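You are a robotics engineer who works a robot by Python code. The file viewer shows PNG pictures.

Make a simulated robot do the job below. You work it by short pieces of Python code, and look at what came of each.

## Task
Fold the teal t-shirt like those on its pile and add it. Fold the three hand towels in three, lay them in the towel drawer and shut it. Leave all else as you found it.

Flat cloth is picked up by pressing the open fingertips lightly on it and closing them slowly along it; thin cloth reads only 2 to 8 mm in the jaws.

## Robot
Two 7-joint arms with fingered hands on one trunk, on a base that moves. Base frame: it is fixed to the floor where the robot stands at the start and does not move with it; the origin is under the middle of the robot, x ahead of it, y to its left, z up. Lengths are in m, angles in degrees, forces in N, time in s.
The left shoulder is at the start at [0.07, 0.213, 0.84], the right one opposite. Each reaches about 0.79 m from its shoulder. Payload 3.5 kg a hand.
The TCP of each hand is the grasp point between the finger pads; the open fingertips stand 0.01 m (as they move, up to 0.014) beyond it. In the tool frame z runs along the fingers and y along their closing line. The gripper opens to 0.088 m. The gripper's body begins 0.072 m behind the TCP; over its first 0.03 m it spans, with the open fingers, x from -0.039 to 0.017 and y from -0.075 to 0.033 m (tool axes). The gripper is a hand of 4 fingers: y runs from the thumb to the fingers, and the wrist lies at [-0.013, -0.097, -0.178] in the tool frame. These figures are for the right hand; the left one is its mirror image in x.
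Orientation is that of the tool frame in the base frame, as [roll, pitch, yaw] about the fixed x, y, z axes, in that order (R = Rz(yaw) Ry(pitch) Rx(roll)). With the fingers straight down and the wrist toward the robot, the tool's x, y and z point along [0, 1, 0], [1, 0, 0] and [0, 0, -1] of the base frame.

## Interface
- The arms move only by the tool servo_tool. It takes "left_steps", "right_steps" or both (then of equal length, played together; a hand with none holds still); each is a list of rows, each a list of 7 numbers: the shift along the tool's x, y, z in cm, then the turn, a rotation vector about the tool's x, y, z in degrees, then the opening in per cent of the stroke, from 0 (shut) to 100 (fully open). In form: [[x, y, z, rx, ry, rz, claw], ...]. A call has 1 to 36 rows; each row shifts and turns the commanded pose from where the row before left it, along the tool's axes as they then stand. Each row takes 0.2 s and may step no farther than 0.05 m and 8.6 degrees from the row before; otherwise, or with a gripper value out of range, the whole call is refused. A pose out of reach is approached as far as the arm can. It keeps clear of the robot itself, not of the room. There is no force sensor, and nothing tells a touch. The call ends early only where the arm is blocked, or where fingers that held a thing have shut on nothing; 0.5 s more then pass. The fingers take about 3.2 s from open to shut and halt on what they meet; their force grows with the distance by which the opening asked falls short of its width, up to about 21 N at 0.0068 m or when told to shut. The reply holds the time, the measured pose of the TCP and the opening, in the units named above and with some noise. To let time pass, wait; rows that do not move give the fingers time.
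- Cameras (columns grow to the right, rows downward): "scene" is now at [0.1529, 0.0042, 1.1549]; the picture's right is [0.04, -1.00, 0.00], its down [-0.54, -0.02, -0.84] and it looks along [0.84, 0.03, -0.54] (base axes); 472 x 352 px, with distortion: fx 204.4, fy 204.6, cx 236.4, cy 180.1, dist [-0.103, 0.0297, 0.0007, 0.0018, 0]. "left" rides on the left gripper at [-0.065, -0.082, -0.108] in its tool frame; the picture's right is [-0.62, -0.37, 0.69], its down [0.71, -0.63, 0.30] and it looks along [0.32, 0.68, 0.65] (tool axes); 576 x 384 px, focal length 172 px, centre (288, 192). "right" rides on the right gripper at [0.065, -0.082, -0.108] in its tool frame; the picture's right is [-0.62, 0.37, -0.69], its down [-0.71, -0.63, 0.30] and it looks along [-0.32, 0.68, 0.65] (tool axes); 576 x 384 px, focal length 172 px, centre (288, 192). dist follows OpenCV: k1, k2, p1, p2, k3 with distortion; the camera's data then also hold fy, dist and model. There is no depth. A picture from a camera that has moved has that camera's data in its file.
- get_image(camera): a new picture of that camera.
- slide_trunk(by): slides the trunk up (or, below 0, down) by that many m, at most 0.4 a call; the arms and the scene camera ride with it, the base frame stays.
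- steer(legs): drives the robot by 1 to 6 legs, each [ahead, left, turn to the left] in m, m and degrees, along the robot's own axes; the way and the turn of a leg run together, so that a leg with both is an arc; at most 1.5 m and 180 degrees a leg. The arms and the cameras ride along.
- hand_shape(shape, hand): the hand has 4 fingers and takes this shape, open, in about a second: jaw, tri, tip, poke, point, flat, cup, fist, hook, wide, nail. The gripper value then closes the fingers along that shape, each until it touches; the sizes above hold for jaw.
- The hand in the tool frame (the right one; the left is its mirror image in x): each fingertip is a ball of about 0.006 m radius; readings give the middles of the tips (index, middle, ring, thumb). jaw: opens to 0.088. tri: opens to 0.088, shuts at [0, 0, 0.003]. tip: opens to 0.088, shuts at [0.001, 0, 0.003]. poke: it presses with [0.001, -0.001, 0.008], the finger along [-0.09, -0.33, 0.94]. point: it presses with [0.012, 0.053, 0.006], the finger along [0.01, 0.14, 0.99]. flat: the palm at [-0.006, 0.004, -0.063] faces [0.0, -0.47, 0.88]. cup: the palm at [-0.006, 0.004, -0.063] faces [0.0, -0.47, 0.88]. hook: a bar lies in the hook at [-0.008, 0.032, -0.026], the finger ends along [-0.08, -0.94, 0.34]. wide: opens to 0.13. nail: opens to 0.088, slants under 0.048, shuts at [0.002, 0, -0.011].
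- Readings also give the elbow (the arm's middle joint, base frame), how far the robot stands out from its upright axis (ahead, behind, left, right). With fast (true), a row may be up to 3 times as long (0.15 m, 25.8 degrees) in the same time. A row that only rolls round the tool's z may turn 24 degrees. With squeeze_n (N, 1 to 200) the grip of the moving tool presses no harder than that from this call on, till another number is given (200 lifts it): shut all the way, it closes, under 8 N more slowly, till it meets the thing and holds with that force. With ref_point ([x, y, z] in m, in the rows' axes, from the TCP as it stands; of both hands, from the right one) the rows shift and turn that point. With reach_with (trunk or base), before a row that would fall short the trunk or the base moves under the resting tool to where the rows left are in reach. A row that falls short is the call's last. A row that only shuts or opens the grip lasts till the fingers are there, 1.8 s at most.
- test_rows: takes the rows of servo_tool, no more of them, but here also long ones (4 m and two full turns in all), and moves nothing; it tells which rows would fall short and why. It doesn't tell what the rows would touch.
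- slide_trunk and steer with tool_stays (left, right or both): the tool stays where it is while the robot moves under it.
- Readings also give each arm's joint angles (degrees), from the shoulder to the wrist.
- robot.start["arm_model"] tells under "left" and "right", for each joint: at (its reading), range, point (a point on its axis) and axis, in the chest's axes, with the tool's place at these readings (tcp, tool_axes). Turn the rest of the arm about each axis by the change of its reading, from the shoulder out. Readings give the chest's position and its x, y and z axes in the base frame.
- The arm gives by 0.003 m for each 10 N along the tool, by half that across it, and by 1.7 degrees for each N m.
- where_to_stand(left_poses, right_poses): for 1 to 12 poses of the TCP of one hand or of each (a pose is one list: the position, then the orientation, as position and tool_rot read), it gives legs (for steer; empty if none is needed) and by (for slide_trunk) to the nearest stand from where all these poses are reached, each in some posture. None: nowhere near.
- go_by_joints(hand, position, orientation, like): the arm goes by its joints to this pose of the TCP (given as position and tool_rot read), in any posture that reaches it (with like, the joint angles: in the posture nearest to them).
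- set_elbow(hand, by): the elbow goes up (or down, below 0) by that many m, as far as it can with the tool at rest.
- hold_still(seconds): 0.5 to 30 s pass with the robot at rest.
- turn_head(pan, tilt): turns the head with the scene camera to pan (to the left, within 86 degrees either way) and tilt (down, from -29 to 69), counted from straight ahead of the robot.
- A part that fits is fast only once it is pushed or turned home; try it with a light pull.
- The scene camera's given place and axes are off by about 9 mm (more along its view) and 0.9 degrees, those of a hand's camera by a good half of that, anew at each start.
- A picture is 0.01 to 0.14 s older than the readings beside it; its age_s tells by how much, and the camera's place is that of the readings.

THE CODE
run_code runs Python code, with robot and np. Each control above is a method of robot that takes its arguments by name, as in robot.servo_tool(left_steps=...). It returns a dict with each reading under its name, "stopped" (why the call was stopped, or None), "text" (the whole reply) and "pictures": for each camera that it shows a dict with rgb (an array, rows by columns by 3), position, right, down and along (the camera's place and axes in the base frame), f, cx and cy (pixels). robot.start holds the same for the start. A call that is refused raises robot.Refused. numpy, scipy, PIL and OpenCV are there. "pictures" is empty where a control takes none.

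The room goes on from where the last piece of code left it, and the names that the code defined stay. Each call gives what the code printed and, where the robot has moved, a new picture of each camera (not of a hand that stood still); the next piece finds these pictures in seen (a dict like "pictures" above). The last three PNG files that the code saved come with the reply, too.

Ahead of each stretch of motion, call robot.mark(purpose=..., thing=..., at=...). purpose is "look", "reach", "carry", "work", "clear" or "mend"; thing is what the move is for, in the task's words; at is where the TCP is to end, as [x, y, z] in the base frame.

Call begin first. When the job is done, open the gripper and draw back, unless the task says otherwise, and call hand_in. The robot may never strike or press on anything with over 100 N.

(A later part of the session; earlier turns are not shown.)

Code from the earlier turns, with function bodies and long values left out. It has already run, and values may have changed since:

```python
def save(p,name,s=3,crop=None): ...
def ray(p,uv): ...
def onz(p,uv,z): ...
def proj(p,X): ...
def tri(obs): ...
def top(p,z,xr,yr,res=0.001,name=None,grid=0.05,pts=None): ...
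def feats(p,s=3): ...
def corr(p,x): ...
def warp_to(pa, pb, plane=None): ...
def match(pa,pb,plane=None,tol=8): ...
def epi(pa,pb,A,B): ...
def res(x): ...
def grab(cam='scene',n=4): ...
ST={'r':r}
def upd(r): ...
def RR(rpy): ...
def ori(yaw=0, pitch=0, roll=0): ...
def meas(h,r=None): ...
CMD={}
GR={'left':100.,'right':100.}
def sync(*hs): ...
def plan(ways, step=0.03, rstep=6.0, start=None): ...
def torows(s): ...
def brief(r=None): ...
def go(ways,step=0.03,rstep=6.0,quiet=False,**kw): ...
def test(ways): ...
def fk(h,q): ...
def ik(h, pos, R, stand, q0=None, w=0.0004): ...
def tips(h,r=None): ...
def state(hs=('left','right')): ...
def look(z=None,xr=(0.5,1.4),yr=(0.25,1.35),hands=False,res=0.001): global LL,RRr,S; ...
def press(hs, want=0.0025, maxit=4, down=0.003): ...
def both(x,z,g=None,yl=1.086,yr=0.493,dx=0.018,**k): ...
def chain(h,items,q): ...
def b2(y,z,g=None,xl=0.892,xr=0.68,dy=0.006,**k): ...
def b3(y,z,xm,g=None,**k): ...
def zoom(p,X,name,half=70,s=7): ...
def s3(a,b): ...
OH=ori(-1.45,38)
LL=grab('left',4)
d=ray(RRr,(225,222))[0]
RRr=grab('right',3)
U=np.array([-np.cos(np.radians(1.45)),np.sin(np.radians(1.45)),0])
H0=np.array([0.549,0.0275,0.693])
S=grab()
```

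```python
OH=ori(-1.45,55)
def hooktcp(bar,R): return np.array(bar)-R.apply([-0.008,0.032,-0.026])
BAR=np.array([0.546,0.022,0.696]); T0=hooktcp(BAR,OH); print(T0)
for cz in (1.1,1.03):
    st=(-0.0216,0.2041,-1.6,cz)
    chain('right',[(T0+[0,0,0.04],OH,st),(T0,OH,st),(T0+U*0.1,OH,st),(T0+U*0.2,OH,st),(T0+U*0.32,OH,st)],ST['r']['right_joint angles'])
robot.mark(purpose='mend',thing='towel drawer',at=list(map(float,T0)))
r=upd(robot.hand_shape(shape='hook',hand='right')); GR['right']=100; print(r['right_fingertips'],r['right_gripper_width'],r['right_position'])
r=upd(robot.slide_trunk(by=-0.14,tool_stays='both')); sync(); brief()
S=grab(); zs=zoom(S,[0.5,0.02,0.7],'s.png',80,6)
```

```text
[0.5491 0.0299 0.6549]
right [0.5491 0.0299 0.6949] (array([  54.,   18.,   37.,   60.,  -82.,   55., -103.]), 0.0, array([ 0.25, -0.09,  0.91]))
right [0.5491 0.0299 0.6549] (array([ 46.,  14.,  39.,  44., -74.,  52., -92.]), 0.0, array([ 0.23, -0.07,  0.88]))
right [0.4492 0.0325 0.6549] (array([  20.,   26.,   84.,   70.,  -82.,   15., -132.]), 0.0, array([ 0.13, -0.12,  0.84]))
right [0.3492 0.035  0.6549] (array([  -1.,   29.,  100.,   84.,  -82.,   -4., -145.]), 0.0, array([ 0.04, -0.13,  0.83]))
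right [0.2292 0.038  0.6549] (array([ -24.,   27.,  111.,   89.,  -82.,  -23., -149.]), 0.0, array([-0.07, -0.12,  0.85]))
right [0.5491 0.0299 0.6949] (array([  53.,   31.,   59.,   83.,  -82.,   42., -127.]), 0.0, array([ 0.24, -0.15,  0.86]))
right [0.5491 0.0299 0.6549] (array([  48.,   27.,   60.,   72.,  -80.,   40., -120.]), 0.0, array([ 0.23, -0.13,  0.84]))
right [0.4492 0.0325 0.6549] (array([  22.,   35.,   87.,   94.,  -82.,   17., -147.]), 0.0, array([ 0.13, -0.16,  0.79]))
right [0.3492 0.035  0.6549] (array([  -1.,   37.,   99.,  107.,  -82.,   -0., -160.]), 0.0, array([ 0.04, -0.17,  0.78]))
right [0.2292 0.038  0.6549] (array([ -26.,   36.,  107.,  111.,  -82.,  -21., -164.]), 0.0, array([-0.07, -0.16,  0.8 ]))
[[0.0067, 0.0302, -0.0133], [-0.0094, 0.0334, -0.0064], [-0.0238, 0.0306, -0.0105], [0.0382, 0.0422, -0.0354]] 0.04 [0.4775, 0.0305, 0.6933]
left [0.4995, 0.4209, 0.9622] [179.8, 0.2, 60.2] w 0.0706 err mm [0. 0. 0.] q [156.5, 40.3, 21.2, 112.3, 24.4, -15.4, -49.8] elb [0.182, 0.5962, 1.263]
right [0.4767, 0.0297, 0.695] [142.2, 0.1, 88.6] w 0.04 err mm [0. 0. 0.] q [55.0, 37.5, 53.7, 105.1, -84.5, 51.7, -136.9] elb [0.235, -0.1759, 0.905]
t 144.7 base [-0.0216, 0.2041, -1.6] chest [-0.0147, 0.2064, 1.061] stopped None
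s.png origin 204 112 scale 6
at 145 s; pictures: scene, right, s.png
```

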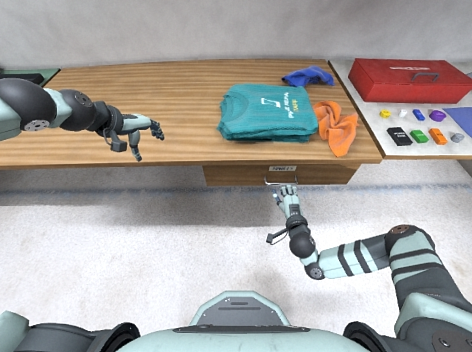

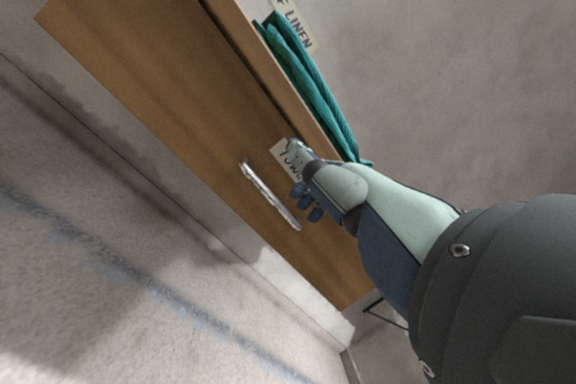

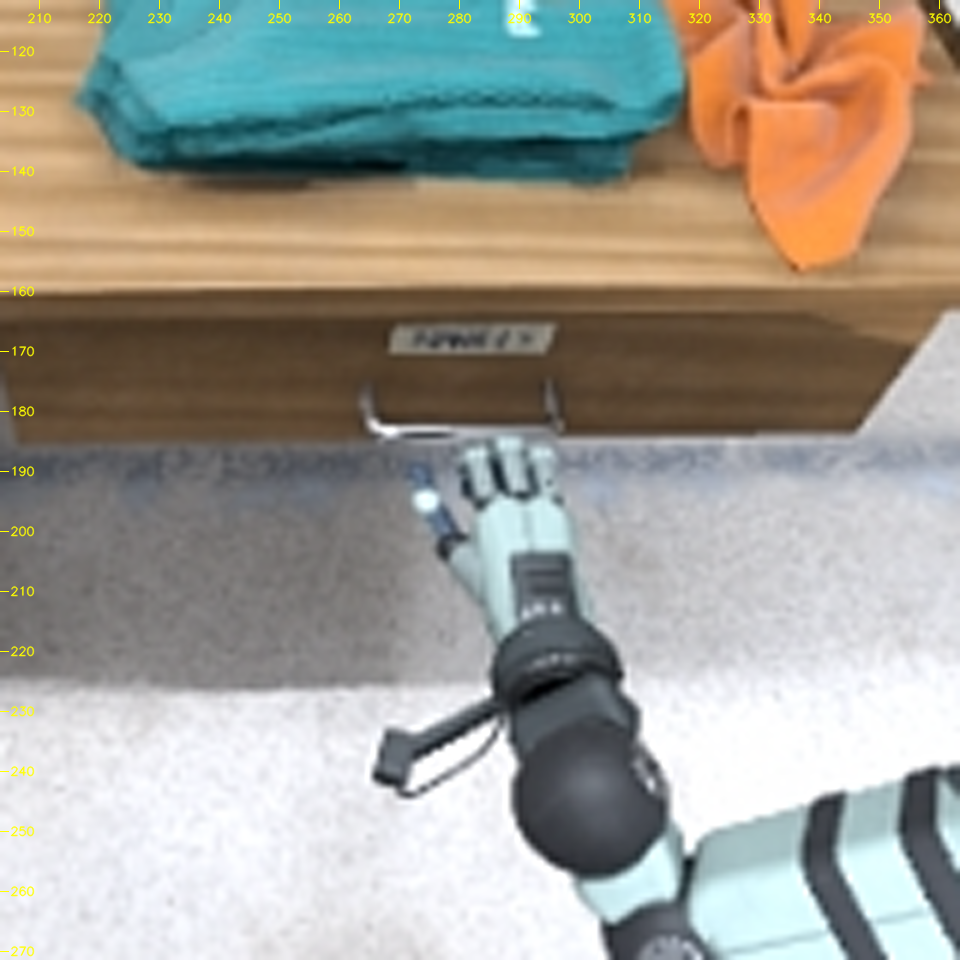

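```python
OH=ori(-1.45,52); T0=hooktcp(BAR+[0,-0.004,0],OH); print(T0)
W=[dict(right=(T0+[-0.035,0,0.04],OH),step=0.02),dict(right=(T0+[0.003,0,0.03],OH),step=0.015),dict(right=(T0+[0.003,0,0.0],OH),step=0.008)]
t=test(W+[dict(right=(T0+U*0.33,))])
if 'every row' in t['text']:
    go(W); state(['right'])
    RRr=grab('right',3); zr=zoom(RRr,CMD['right'][0],'r.png',100,5)
    LL=grab('left',3); zl=zoom(LL,BAR,'l.png',50,9)
```

```text
[0.547  0.026  0.6548]
every row is in reach
right fingertips at the last pose, as now bent (base frame): [[0.224, 0.041, 0.683], [0.229, 0.025, 0.683], [0.223, 0.01, 0.681], [0.215, 0.075, 0.706]]
left [0.5012, 0.4207, 0.9593] [179.9, 0.2, 60.2] w 0.0706 err mm [ 1.7 -0.2 -2.9] q [156.6, 40.2, 21.2, 112.4, 24.5, -15.4, -49.7] elb [0.182, 0.596, 1.261]
right [0.5542, 0.0267, 0.6538] [128.3, 0.1, 88.7] w 0.04 err mm [ 4.2  0.7 -1. ] q [39.0, 28.6, 75.7, 70.9, -70.4, 29.5, -122.6] elb [0.2089, -0.13, 0.8431]
t 147.1 base [-0.0214, 0.2041, -1.6] chest [-0.0123, 0.2067, 1.0592] stopped None
right cmd z 0.6548 err [ 4.2  0.7 -1. ] rot [ 0.3  0.1 -0.2] tipz [0.6852 0.6835 0.6837 0.7068] w 0.04
r.png origin 186 125 scale 5
l.png origin 375 19 scale 9
at 147 s; pictures: scene, right, r.png, l.png
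```

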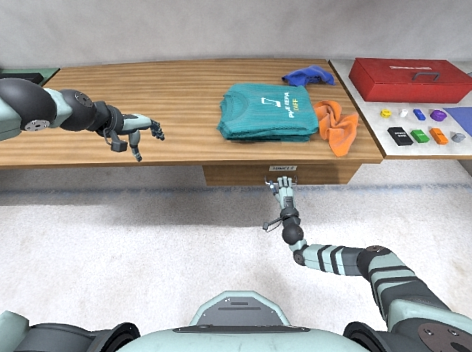

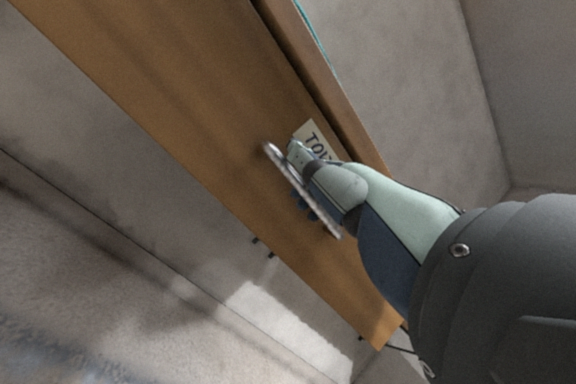

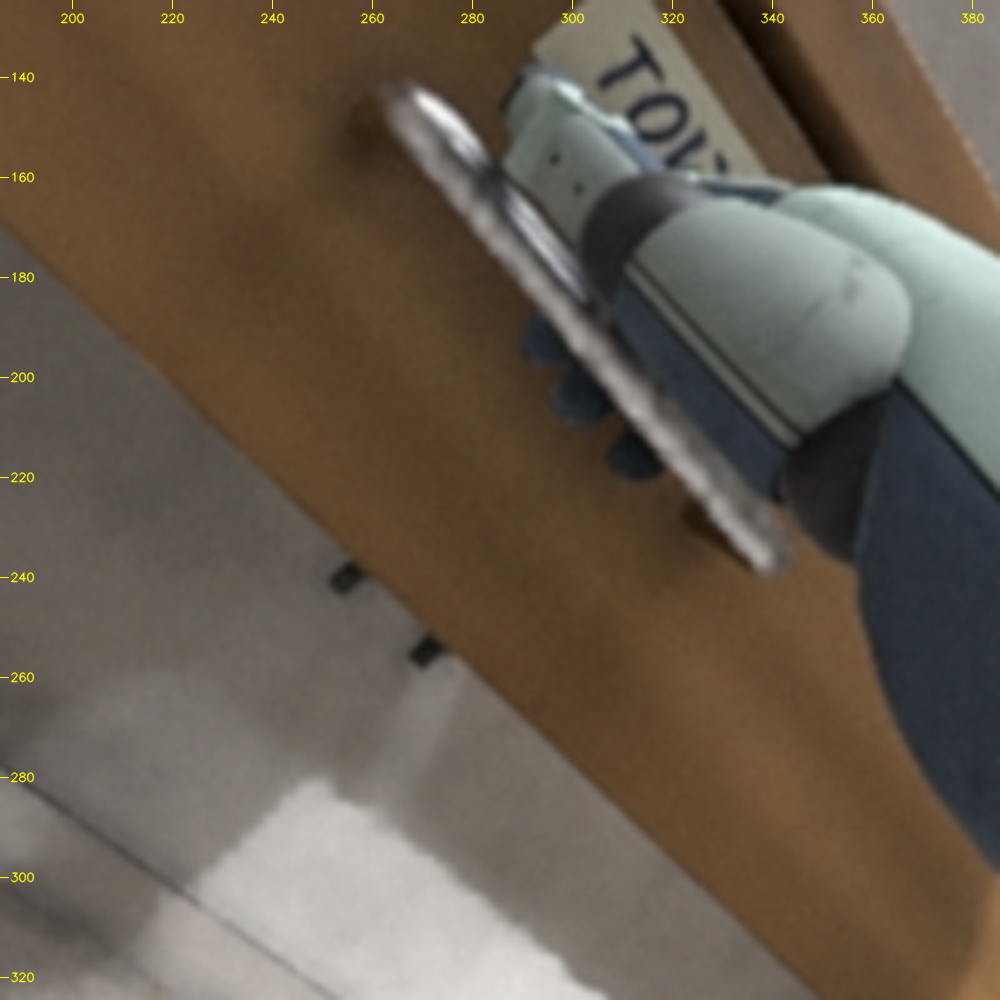

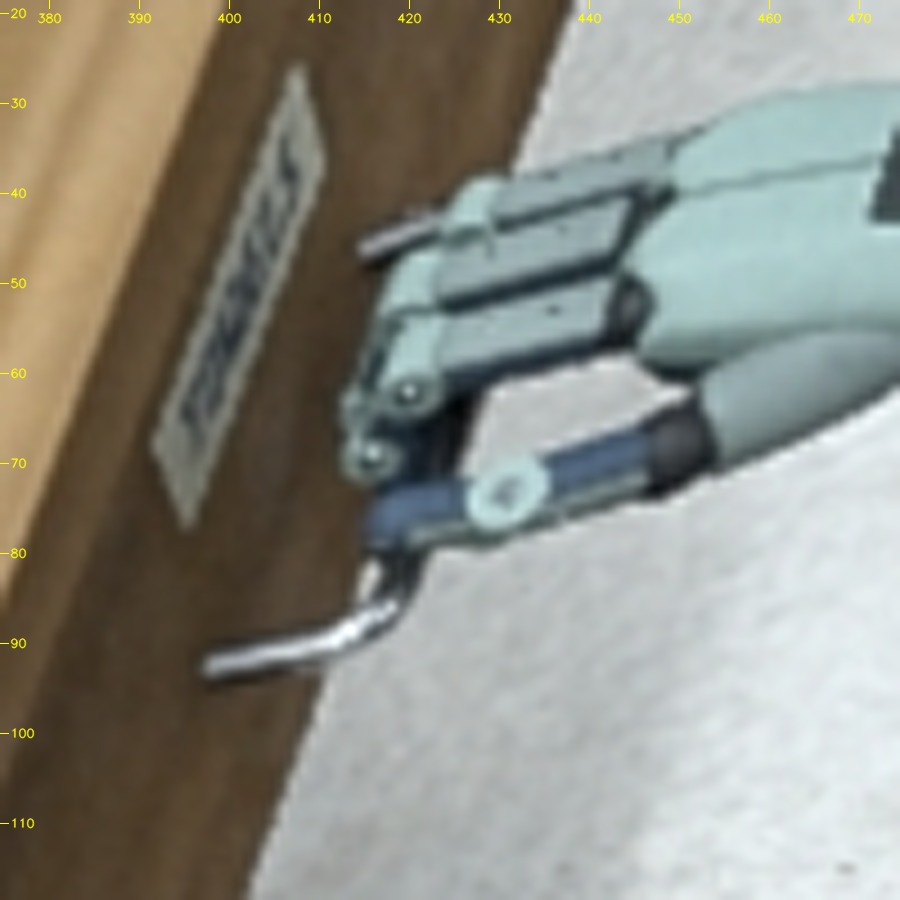

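```python
robot.mark(purpose='work',thing='towel drawer',at=list(map(float,T0+U*0.32)))
go([dict(right=(T0,None,40),n=4)],quiet=True); state(['right']); print(ST['r']['right_fingertips'])
for d in (0.008,0.016,0.03):
    r=go([dict(right=(T0+U*d,),step=0.005)],quiet=True); state(['right']); print(r['right_fingertips'],r['chest position'])
    if r['stopped'] or (meas('right')[0]-CMD['right'][0])[0]>0.012: break
RRr=grab('right',3); zr=zoom(RRr,CMD['right'][0],'r.png',100,5)
LL=grab('left',3); zl=zoom(LL,BAR,'l.png',50,9)
```

```text
right cmd z 0.6548 err [ 5.8  0.  -1.5] rot [ 0.5  0.1 -0.2] tipz [0.6804 0.6777 0.6788 0.7098] w 0.0302
[[0.0053, 0.0205, -0.0178], [-0.0087, 0.0149, -0.0204], [-0.0232, 0.0188, -0.0172], [0.0334, 0.0434, -0.0363]]
right cmd z 0.6548 err [ 5.6  0.3 -0.6] rot [ 0.5  0.3 -0.1] tipz [0.6782 0.6789 0.6798 0.7108] w 0.028
[[0.0067, 0.0156, -0.019], [-0.0081, 0.0133, -0.0229], [-0.0225, 0.018, -0.0185], [0.0334, 0.0434, -0.0363]] [-0.0121, 0.2067, 1.0595]
right cmd z 0.6548 err [ 5.9 -0.6 -0.4] rot [ 0.4  0.2 -0. ] tipz [0.6784 0.6785 0.6776 0.711 ] w 0.0255
[[0.0059, 0.014, -0.0209], [-0.0077, 0.0108, -0.0252], [-0.0229, 0.0138, -0.02], [0.0334, 0.0434, -0.0363]] [-0.0123, 0.2066, 1.0595]
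right cmd z 0.6548 err [ 6.   0.8 -0.2] rot [ 0.4  0.1 -0.2] tipz [0.6787 0.679  0.678  0.7111] w 0.0224
[[0.0051, 0.011, -0.0249], [-0.0084, 0.0096, -0.0271], [-0.0231, 0.0114, -0.0232], [0.0334, 0.0434, -0.0363]] [-0.0124, 0.2069, 1.0592]
r.png origin 186 126 scale 5
l.png origin 374 19 scale 9
at 151 s; pictures: scene, right, r.png, l.png
```

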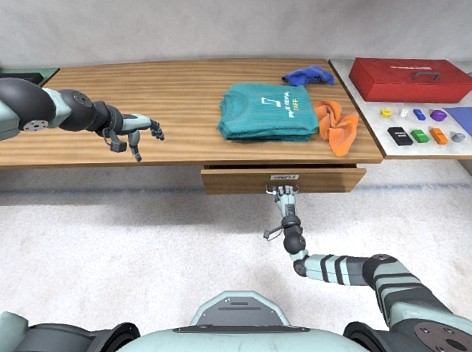

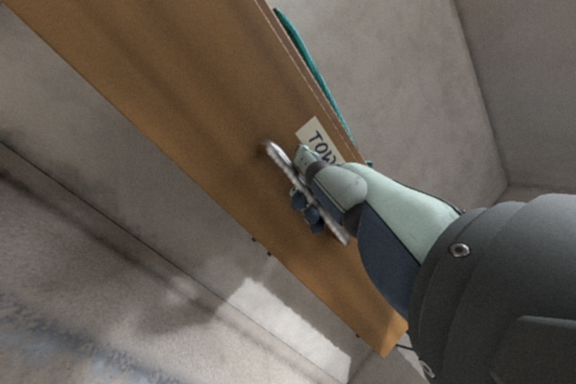

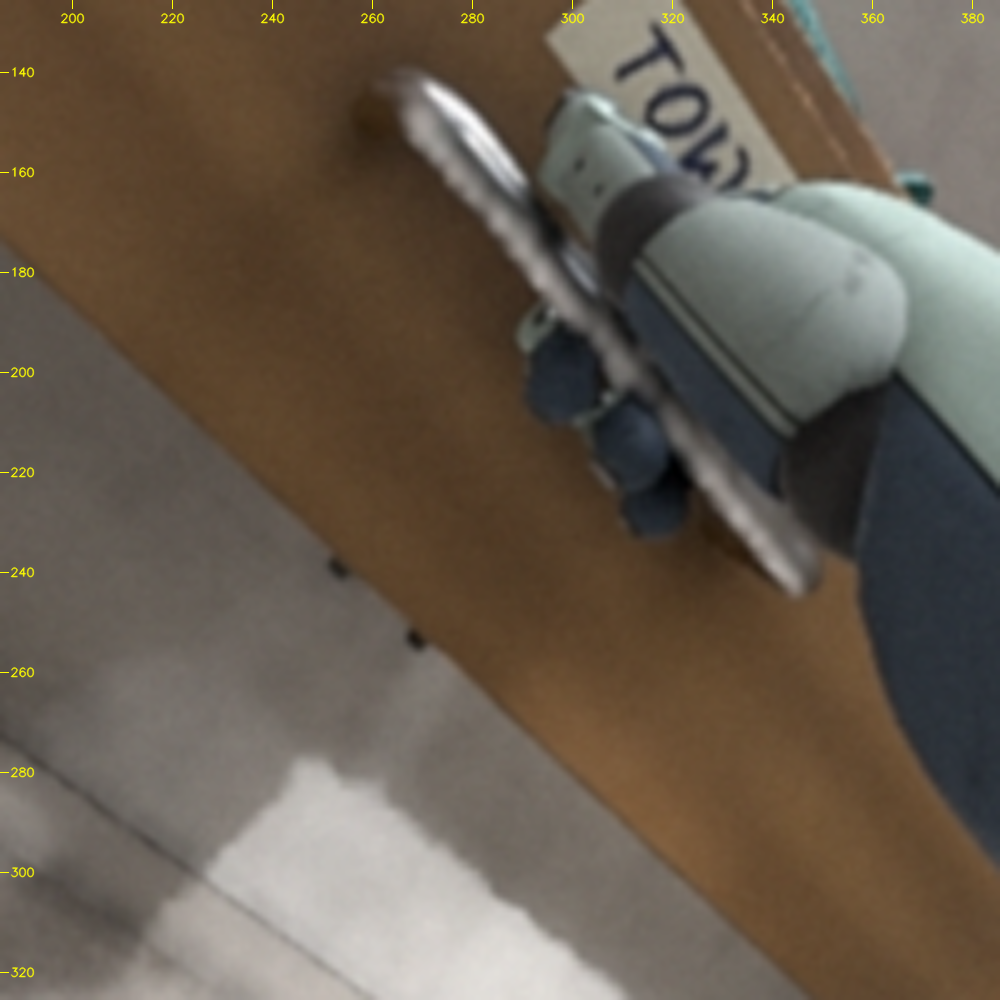

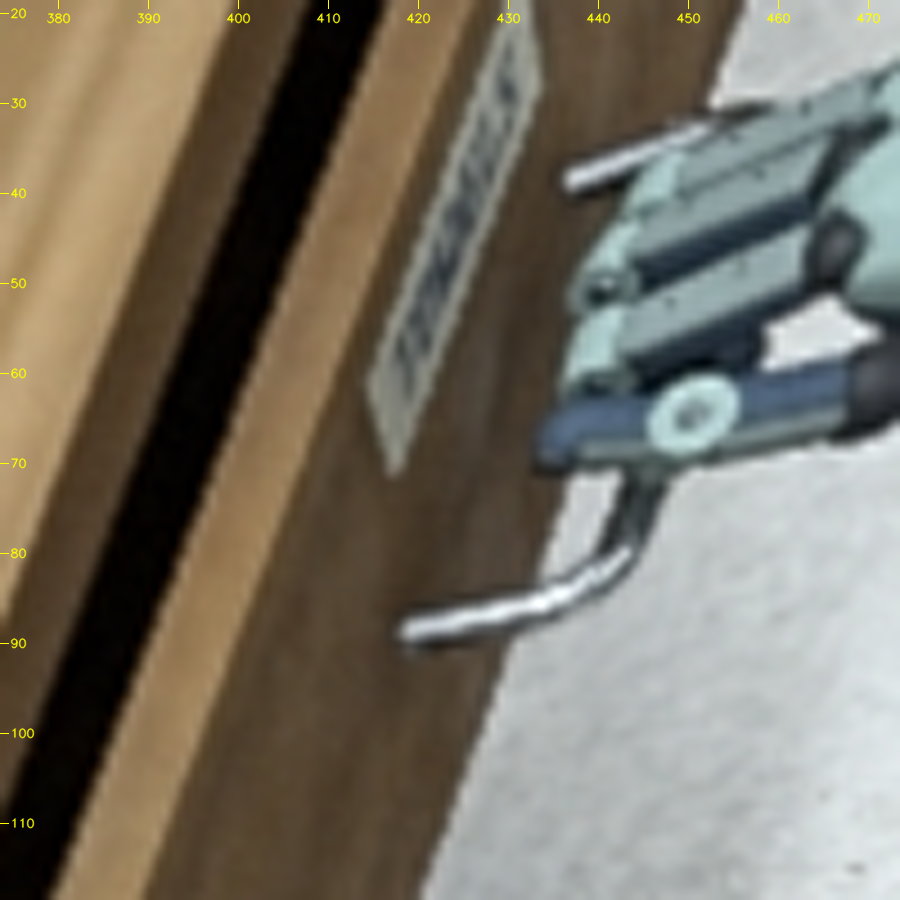

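```python
for d in (0.2,0.24,0.28):
    r=go([dict(right=(T0+U*d,),step=0.02)],quiet=True); state(['right']); print(r['right_joint angles'],r['chest position'])
    if r['stopped'] or (meas('right')[0]-CMD['right'][0])[0]>0.011: break
S=grab(); save(S,'s.png',3); LL=grab('left',3); save(LL,'l.png',2.5)
```

```text
right cmd z 0.6548 err [ 5.4 -0.8 -1.5] rot [0.6 0.1 0. ] tipz [0.6775 0.6774 0.6763 0.7099] w 0.0199
[-5.1, 36.4, 104.7, 103.3, -76.8, -0.2, -156.4] [-0.0137, 0.2063, 1.059]
right cmd z 0.6548 err [ 4.6 -0.9 -1.5] rot [ 0.7  0.1 -0.1] tipz [0.6775 0.6775 0.6763 0.7099] w 0.0196
[-15.2, 36.0, 110.1, 106.3, -75.1, -7.5, -159.4] [-0.014, 0.2064, 1.0586]
right cmd z 0.6548 err [ 4.8 -1.  -1.8] rot [ 0.7 -0.  -0.1] tipz [0.6772 0.6772 0.6761 0.7095] w 0.0196
[-25.3, 34.8, 115.7, 108.0, -72.6, -15.0, -161.1] [-0.0141, 0.2067, 1.0587]
at 155 s; pictures: scene, right, s.png, l.png
```

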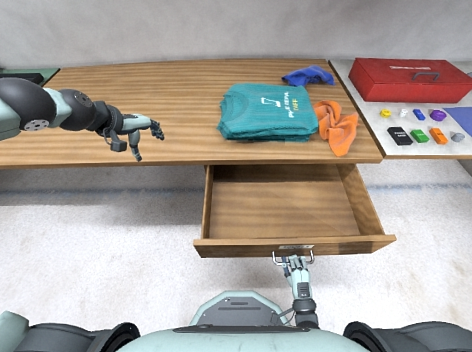

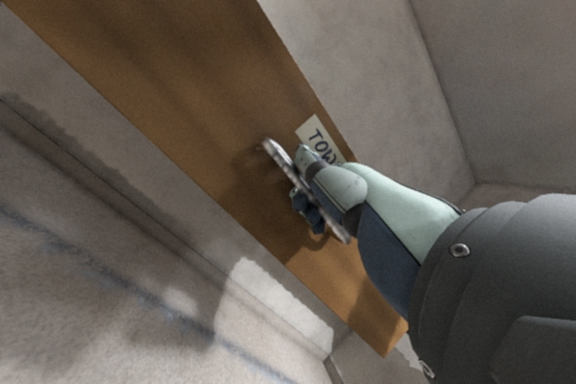

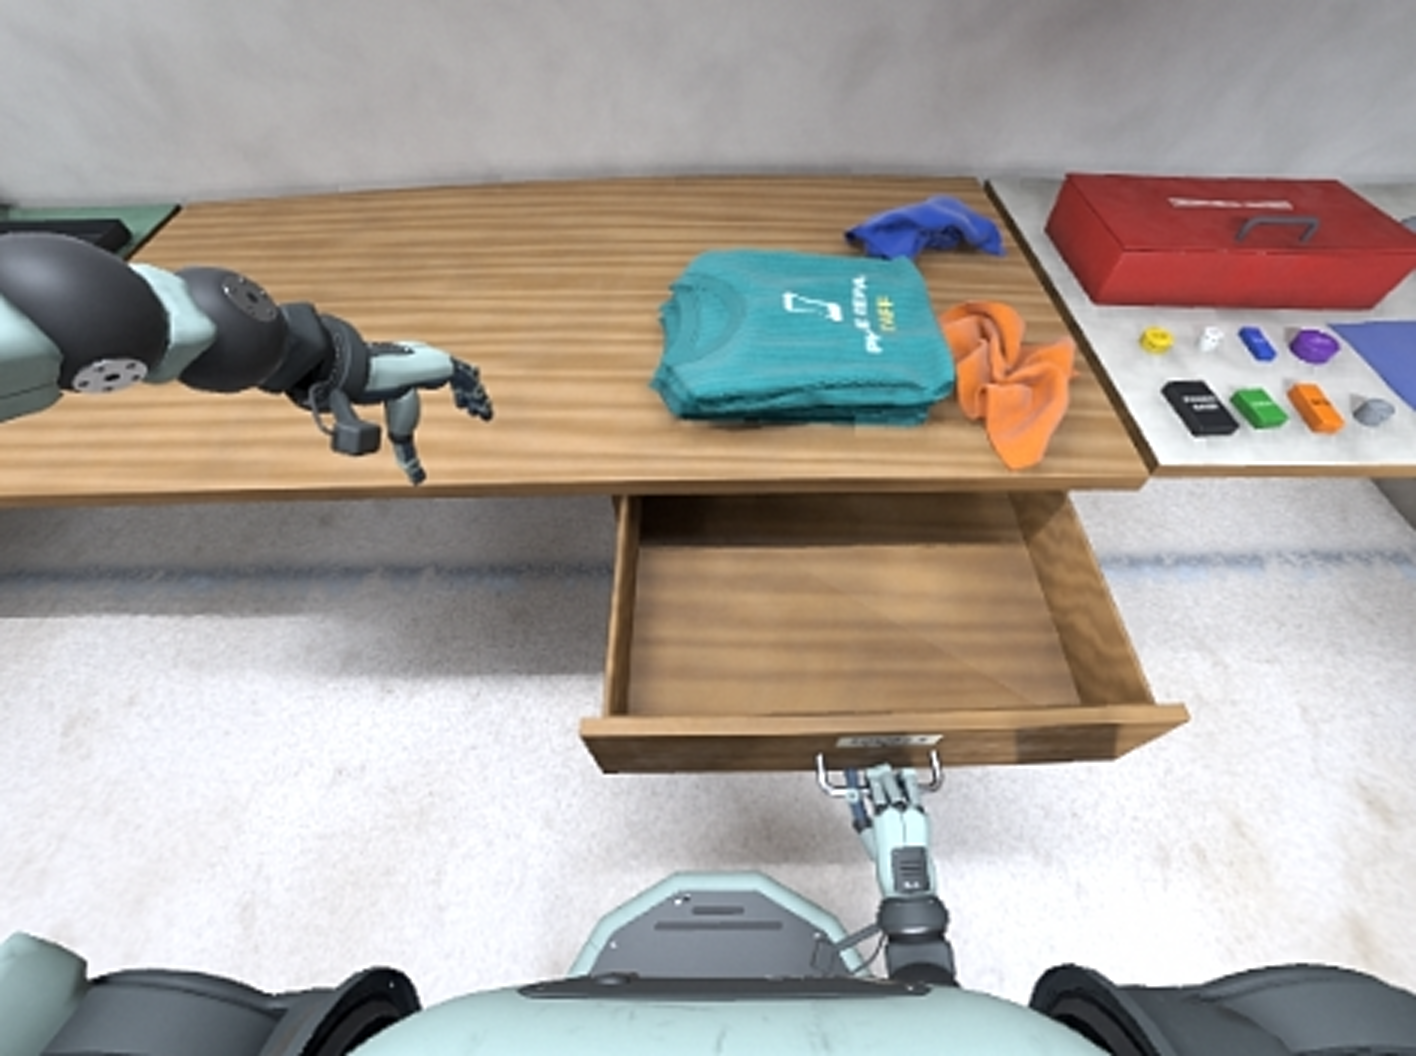

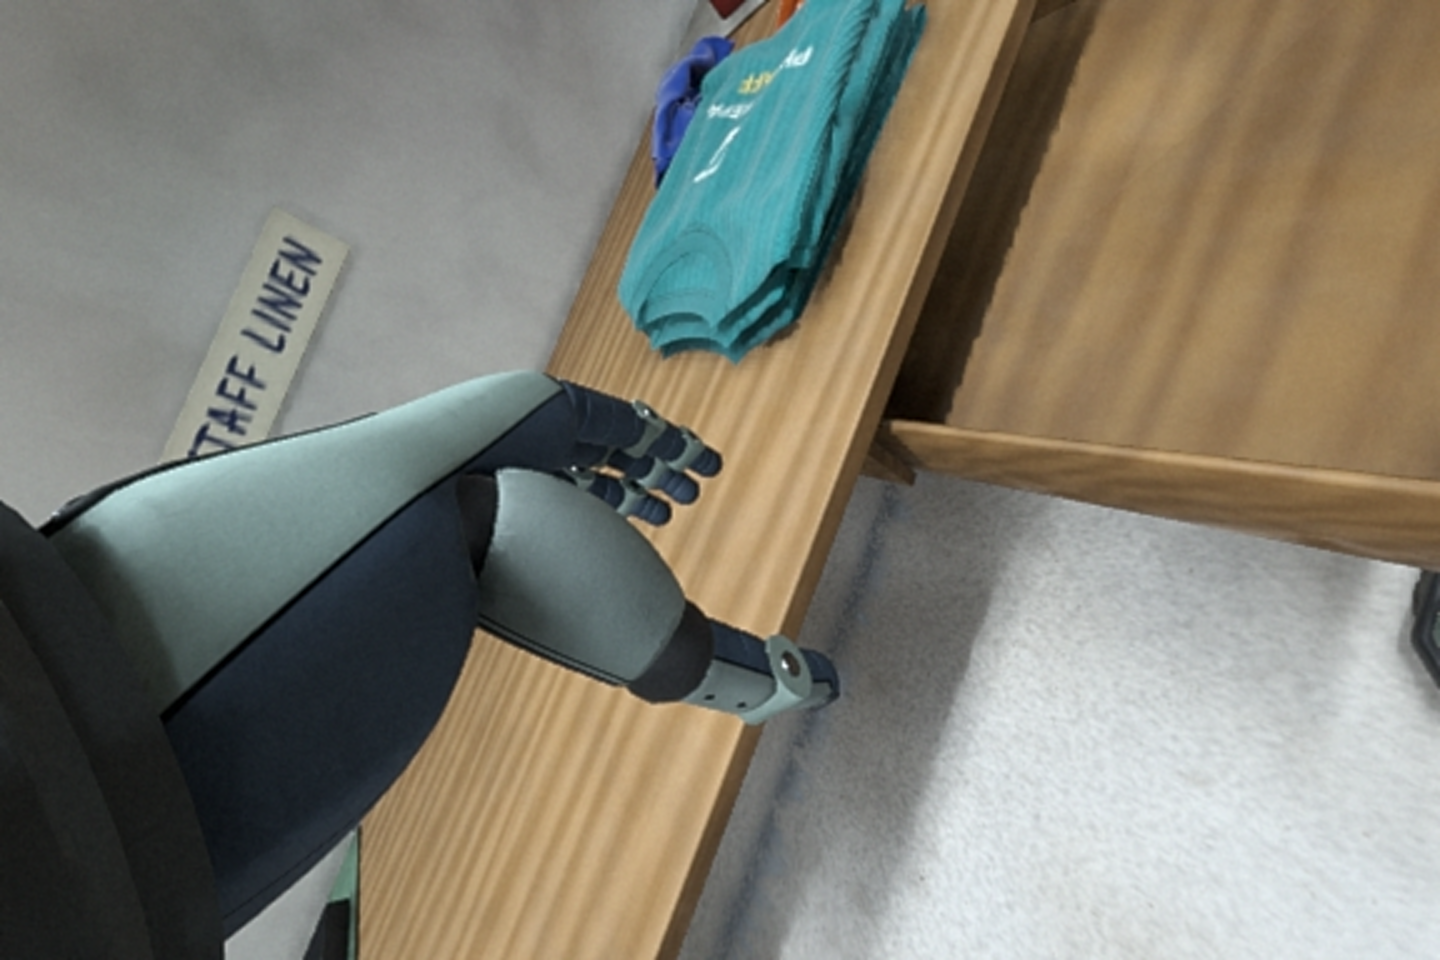

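```python
for d in (0.30,0.315,0.33):
    r=go([dict(right=(T0+U*d,),step=0.01)],quiet=True); state(['right']); print(r['right_joint angles'],r['chest position'])
    if r['stopped'] or (meas('right')[0]-CMD['right'][0])[0]>0.008: break
S=grab(n=6); 
im=(255*(S['rgb']/255.)**0.6).astype(np.uint8); save(im,'s.png',6,crop=(180,140,420,290))
top(S,0.635,(0.2,0.85),(-0.4,0.4),name='t.png',res=0.0008);
```

```text
right cmd z 0.6548 err [ 4.9 -0.8 -1.9] rot [ 0.7 -0.  -0.1] tipz [0.6771 0.6771 0.676  0.7094] w 0.0196
[-28.9, 34.4, 116.5, 108.1, -72.9, -18.2, -161.3] [-0.0142, 0.2066, 1.0585]
right cmd z 0.6548 err [ 4.8 -0.6 -1.7] rot [ 0.7 -0.  -0.1] tipz [0.6773 0.6773 0.6762 0.7096] w 0.0196
[-31.8, 33.8, 117.5, 107.9, -72.8, -20.8, -161.2] [-0.0145, 0.2066, 1.0595]
right cmd z 0.6548 err [ 5.2 -1.1 -1.8] rot [ 0.7  0.1 -0.2] tipz [0.6772 0.6772 0.6761 0.7095] w 0.0196
[-33.4, 33.9, 116.6, 107.4, -74.4, -22.7, -160.6] [-0.0143, 0.2067, 1.0595]
at 158 s; pictures: scene, right, s.png, t.png
```

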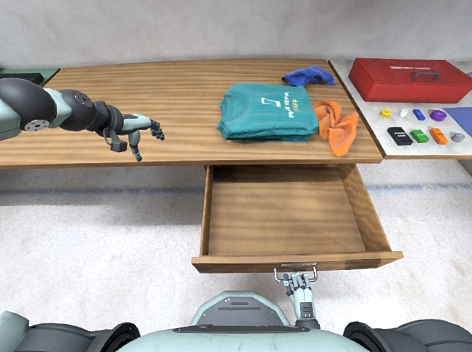

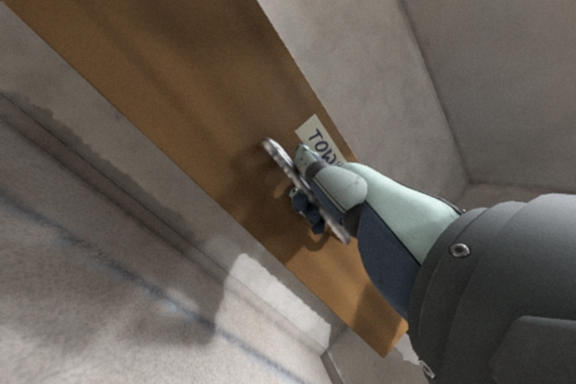

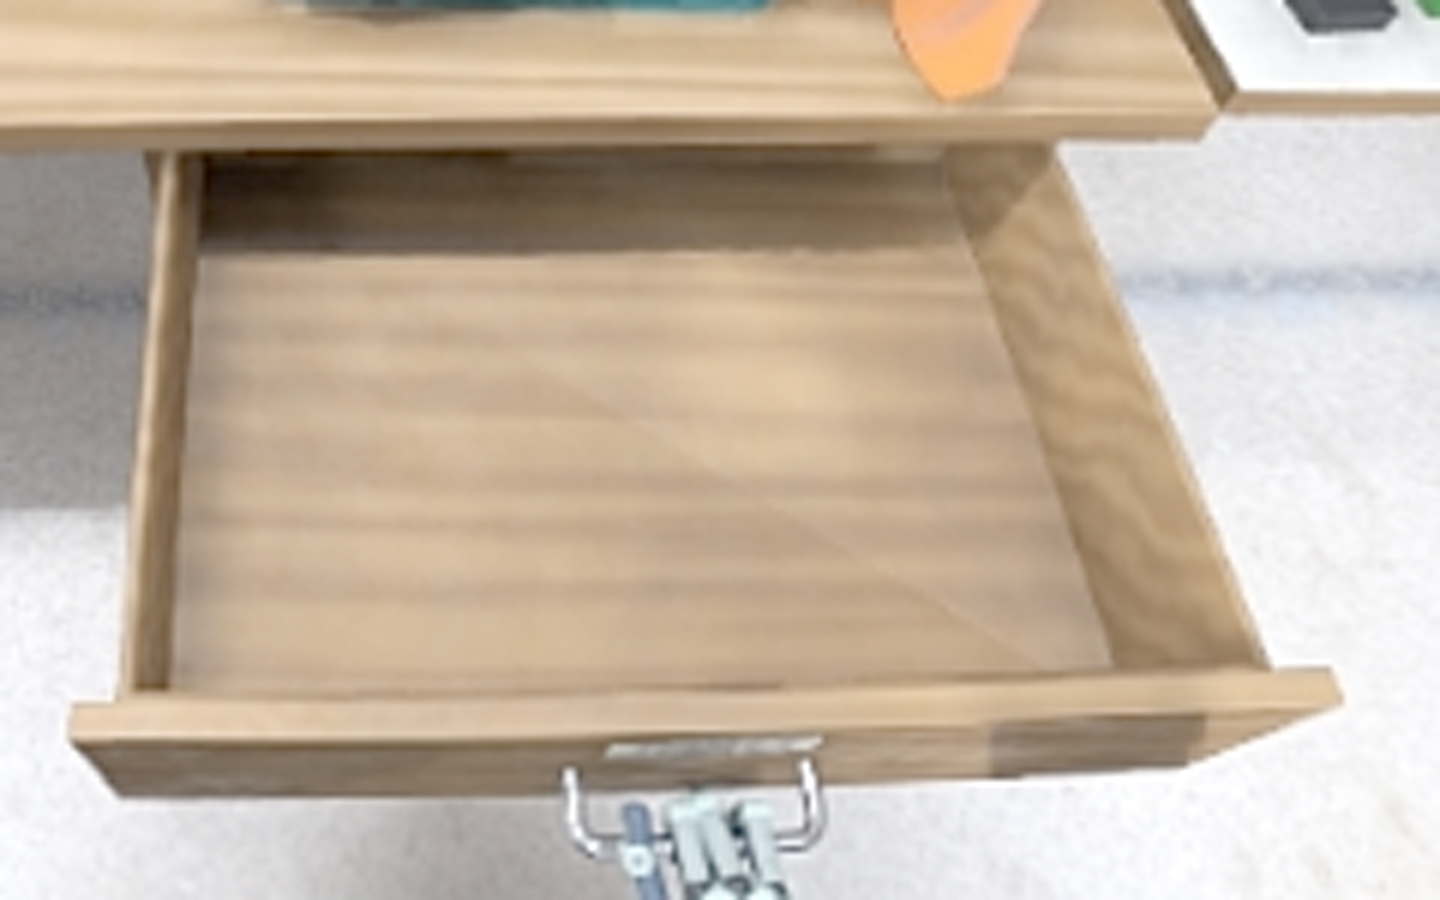

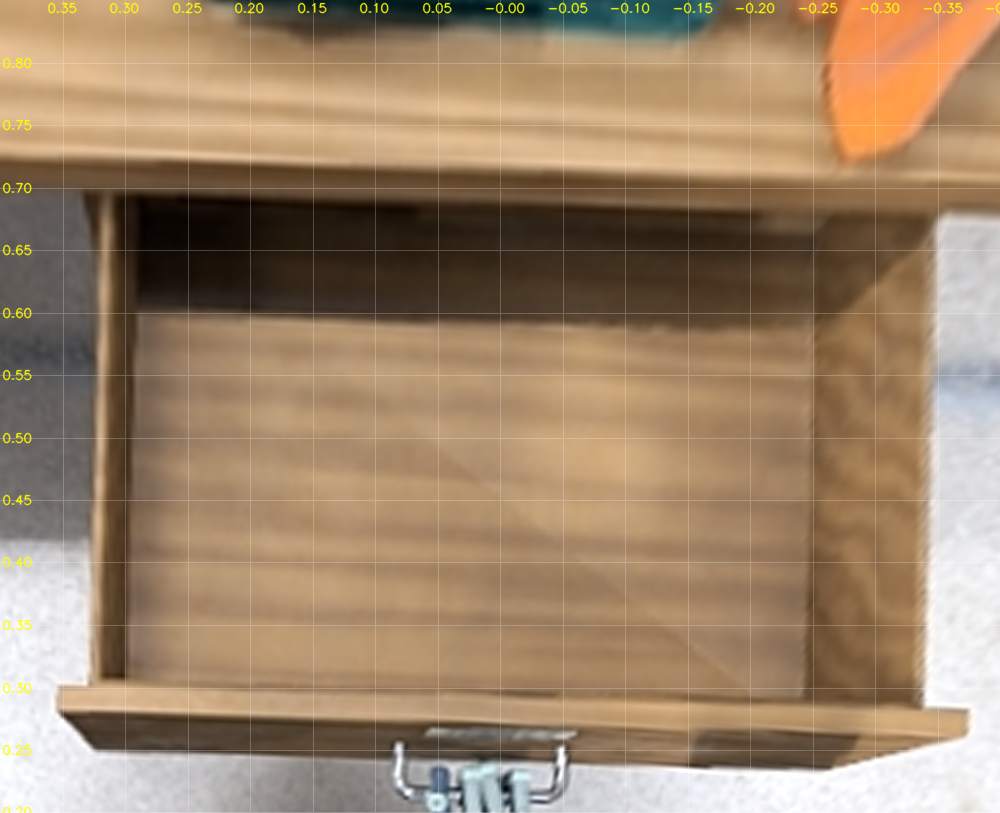

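```python
robot.mark(purpose='clear',thing='towel drawer',at=[0.3,-0.1,0.92])
T1=T0+U*0.33
W=[dict(right=(T1+[0.003,0,0],None,100),n=6),dict(right=(T1+[0.003,0,0.035],),step=0.01),dict(right=(T1+[-0.01,-0.02,0.10],),step=0.02),dict(right=([0.26,-0.06,0.86],ori(10,40)))]
t=test(W)
if 'every row' in t['text']: go(W)
print(ST['r']['right_shape'])
```

```text
right hand would fall short: row 14, 15 (row 14: joint 5, 7 at its end (1 is at the shoulder); short by 0.015 m and 0.0 degrees; the last pose is in reach with the trunk moved by 0.1 m; with reach_with the robot looks for a place from which the rows are in reach)
right fingertips at the last pose, as now bent (base frame): [[0.249, -0.056, 0.885], [0.248, -0.07, 0.886], [0.254, -0.084, 0.883], [0.264, -0.026, 0.914]]
hook
at 158 s; pictures: scene
```

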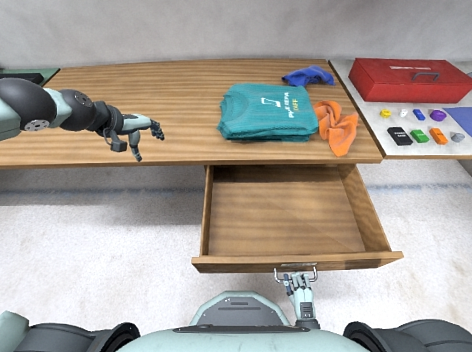

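```python
W=[dict(right=(T1+[0.003,0,0],None,100),n=6),dict(right=(T1+[0.003,0,0.03],),step=0.01),dict(right=(T1+[-0.022,0,0.04],),step=0.015)]
t=test(W)
if 'every row' in t['text']:
    go(W)
    upd(robot.slide_trunk(by=0.17)); sync(); brief()
    robot.mark(purpose='look',thing='hand towels',at=ST['r']['right_position'])
    upd(robot.turn_head(pan=-86,tilt=30)); PA=grab(n=6); save(PA,'a.png',3)
    upd(robot.turn_head(pan=86,tilt=30)); PB=grab(n=6); save(PB,'b.png',3)
```

```text
every row is in reach
right fingertips at the last pose, as now bent (base frame): [[0.181, 0.04, 0.717], [0.176, 0.027, 0.717], [0.18, 0.011, 0.715], [0.194, 0.067, 0.75]]
left [0.4988, 0.4204, 0.9609] [179.8, 0.2, 60.2] w 0.0706 err mm [-0.7 -0.5 -1.3] q [156.3, 40.1, 21.3, 112.0, 24.4, -15.7, -49.7] elb [0.182, 0.595, 1.2609]
right [0.1945, 0.0344, 0.6926] [128.1, 0.1, 88.6] w 0.04 err mm [-0.6  0.1 -2.2] q [-41.3, 36.6, 117.2, 117.5, -73.6, -27.3, -167.3] elb [-0.1149, -0.159, 0.86]
t 161.1 base [-0.0216, 0.2041, -1.6] chest [-0.0163, 0.2066, 1.0583] stopped None
left [0.4998, 0.4207, 1.1306] [179.9, 0.2, 60.2] w 0.0706 err mm [0. 0. 0.] q [156.2, 40.1, 21.4, 111.9, 24.5, -15.7, -49.8] elb [0.1829, 0.595, 1.43]
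right [0.1951, 0.0345, 0.8614] [128.0, 0.0, 88.7] w 0.04 err mm [0. 0. 0.] q [-41.2, 36.4, 117.4, 117.2, -73.5, -27.3, -167.1] elb [-0.1151, -0.1581, 1.0297]
t 163.8 base [-0.0216, 0.2041, -1.6] chest [-0.0159, 0.2066, 1.2285] stopped None
at 169 s; pictures: scene, right, left, a.png, b.png
```

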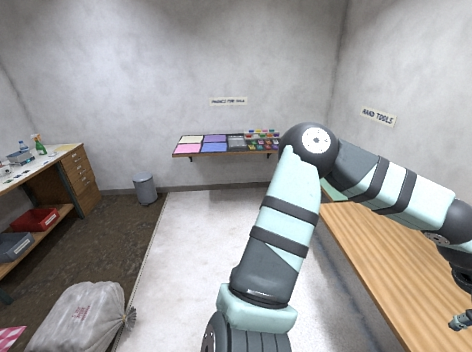

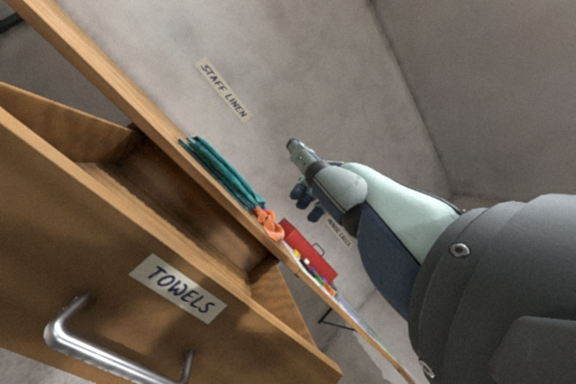

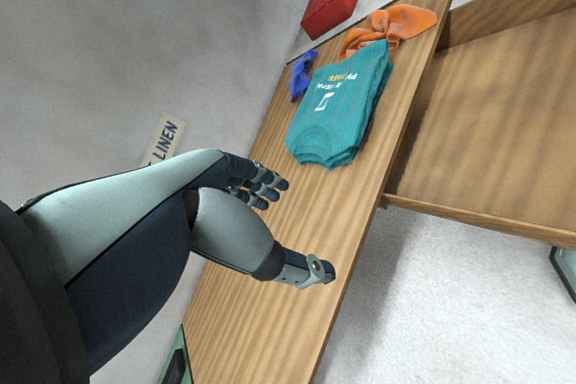

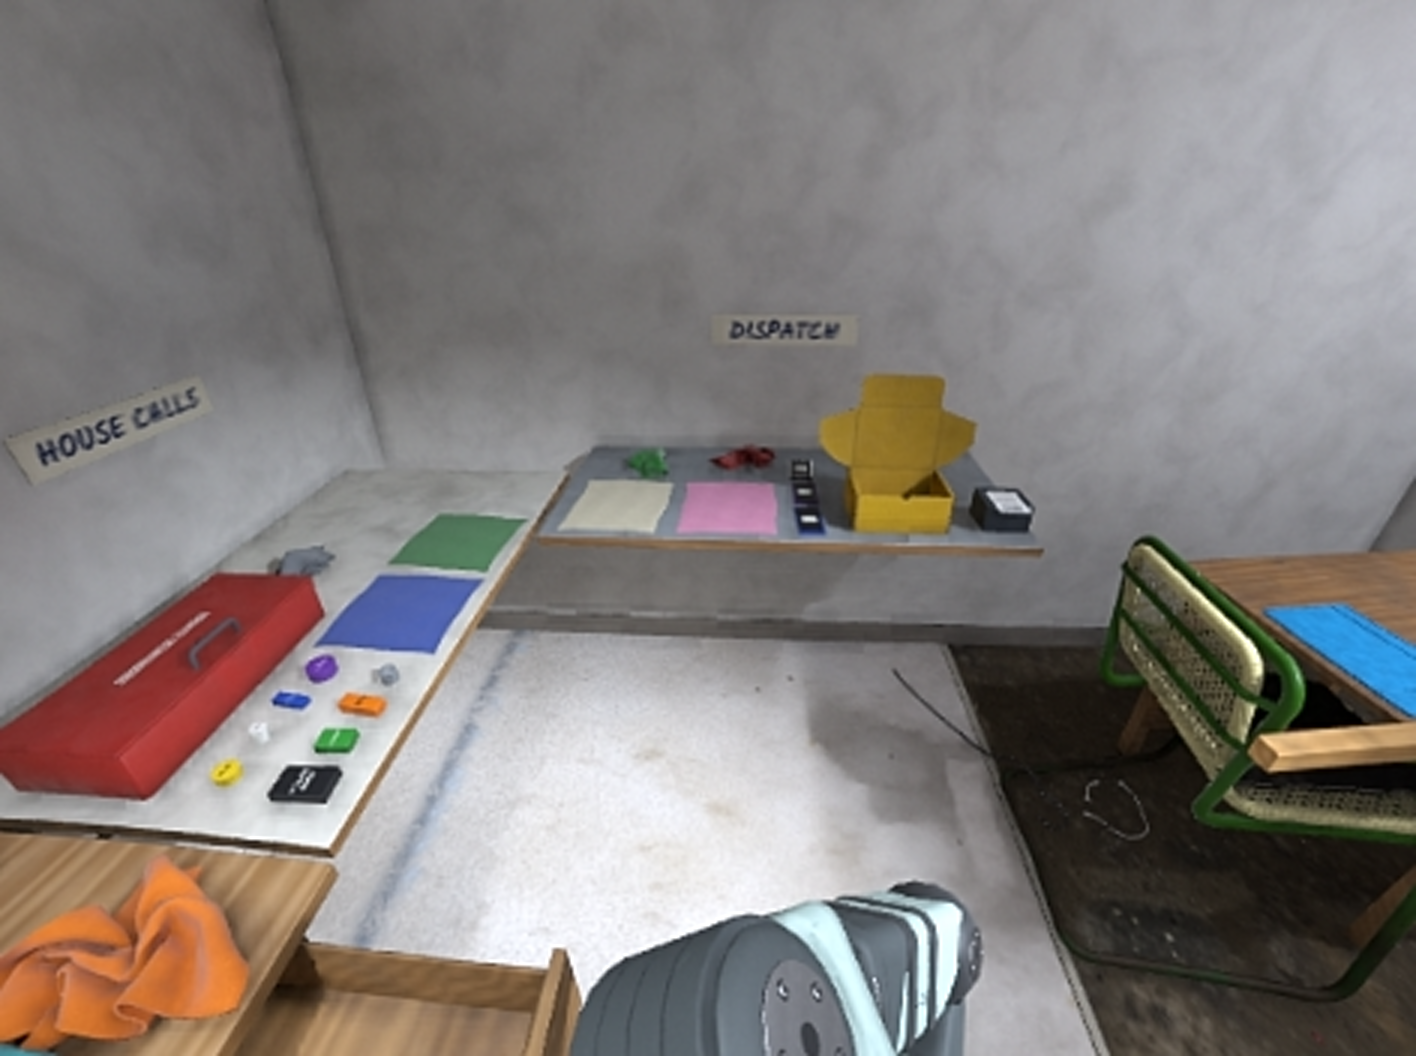

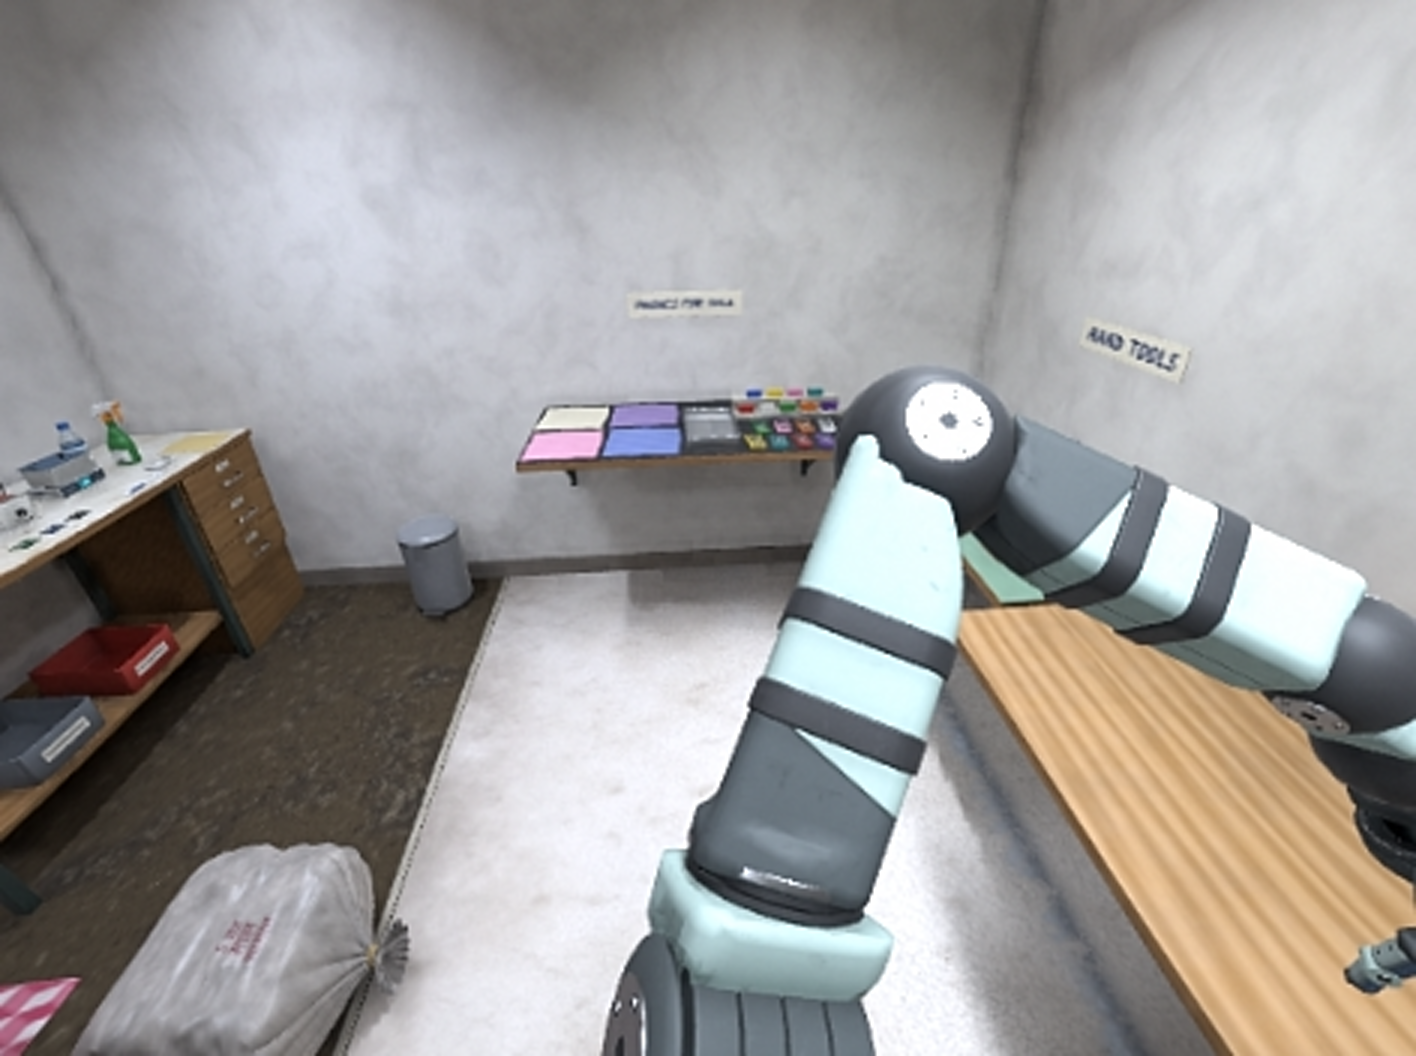

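```python
robot.mark(purpose='clear',thing='towel drawer',at=[0.38,-0.17,1.02])
upd(robot.hand_shape(shape='jaw',hand='right')); GR['right']=100
st=(-0.0216,0.2041,-1.6,1.2285)
o=ik('right',[0.38,-0.17,1.02],ori(10),st,[130,55,30,120,20,15,-60]); print(o)
upd(robot.go_by_joints(hand='right',position=[0.38,-0.17,1.02],orientation=list(ori(10).as_euler('xyz',degrees=True)),like=list(o[0]))); sync(); brief()
robot.mark(purpose='look',thing='hand towels',at=ST['r']['right_position'])
upd(robot.steer(legs=[[0,0,88]])); sync(); brief()
PC=grab(n=6); save(PC,'a.png',3)
```

```text
(array([141.,  94.,  49., 125.,  65.,  10., -71.]), 0.0, array([ 0.05, -0.31,  1.22]))
left [0.4993, 0.4195, 1.131] [179.8, 0.2, 60.2] w 0.0706 err mm [0. 0. 0.] q [156.4, 40.4, 21.5, 112.3, 24.8, -15.5, -49.8] elb [0.1821, 0.596, 1.4311]
right [0.3799, -0.1701, 1.0195] [-180.0, 0.0, 100.0] w 0.086 err mm [0. 0. 0.] q [141.6, 96.0, 49.8, 126.7, 66.8, 9.8, -71.8] elb [0.0459, -0.305, 1.2109]
t 176.6 base [-0.0216, 0.2041, -1.6] chest [-0.0147, 0.2056, 1.2288] stopped None
left [-0.2137, 0.7297, 1.1308] [179.8, 0.2, 148.2] w 0.0706 err mm [0. 0. 0.] q [156.4, 40.4, 21.5, 112.3, 24.8, -15.5, -49.8] elb [-0.401, 0.418, 1.431]
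right [0.3711, 0.5913, 1.0199] [-180.0, 0.0, -171.9] w 0.086 err mm [0. 0. 0.] q [141.6, 95.8, 49.8, 126.7, 66.7, 9.8, -71.6] elb [0.495, 0.254, 1.2109]
t 180.6 base [-0.0147, 0.2047, 86.5] chest [-0.017, 0.2088, 1.229] stopped None
at 181 s; pictures: scene, right, left, a.png
```

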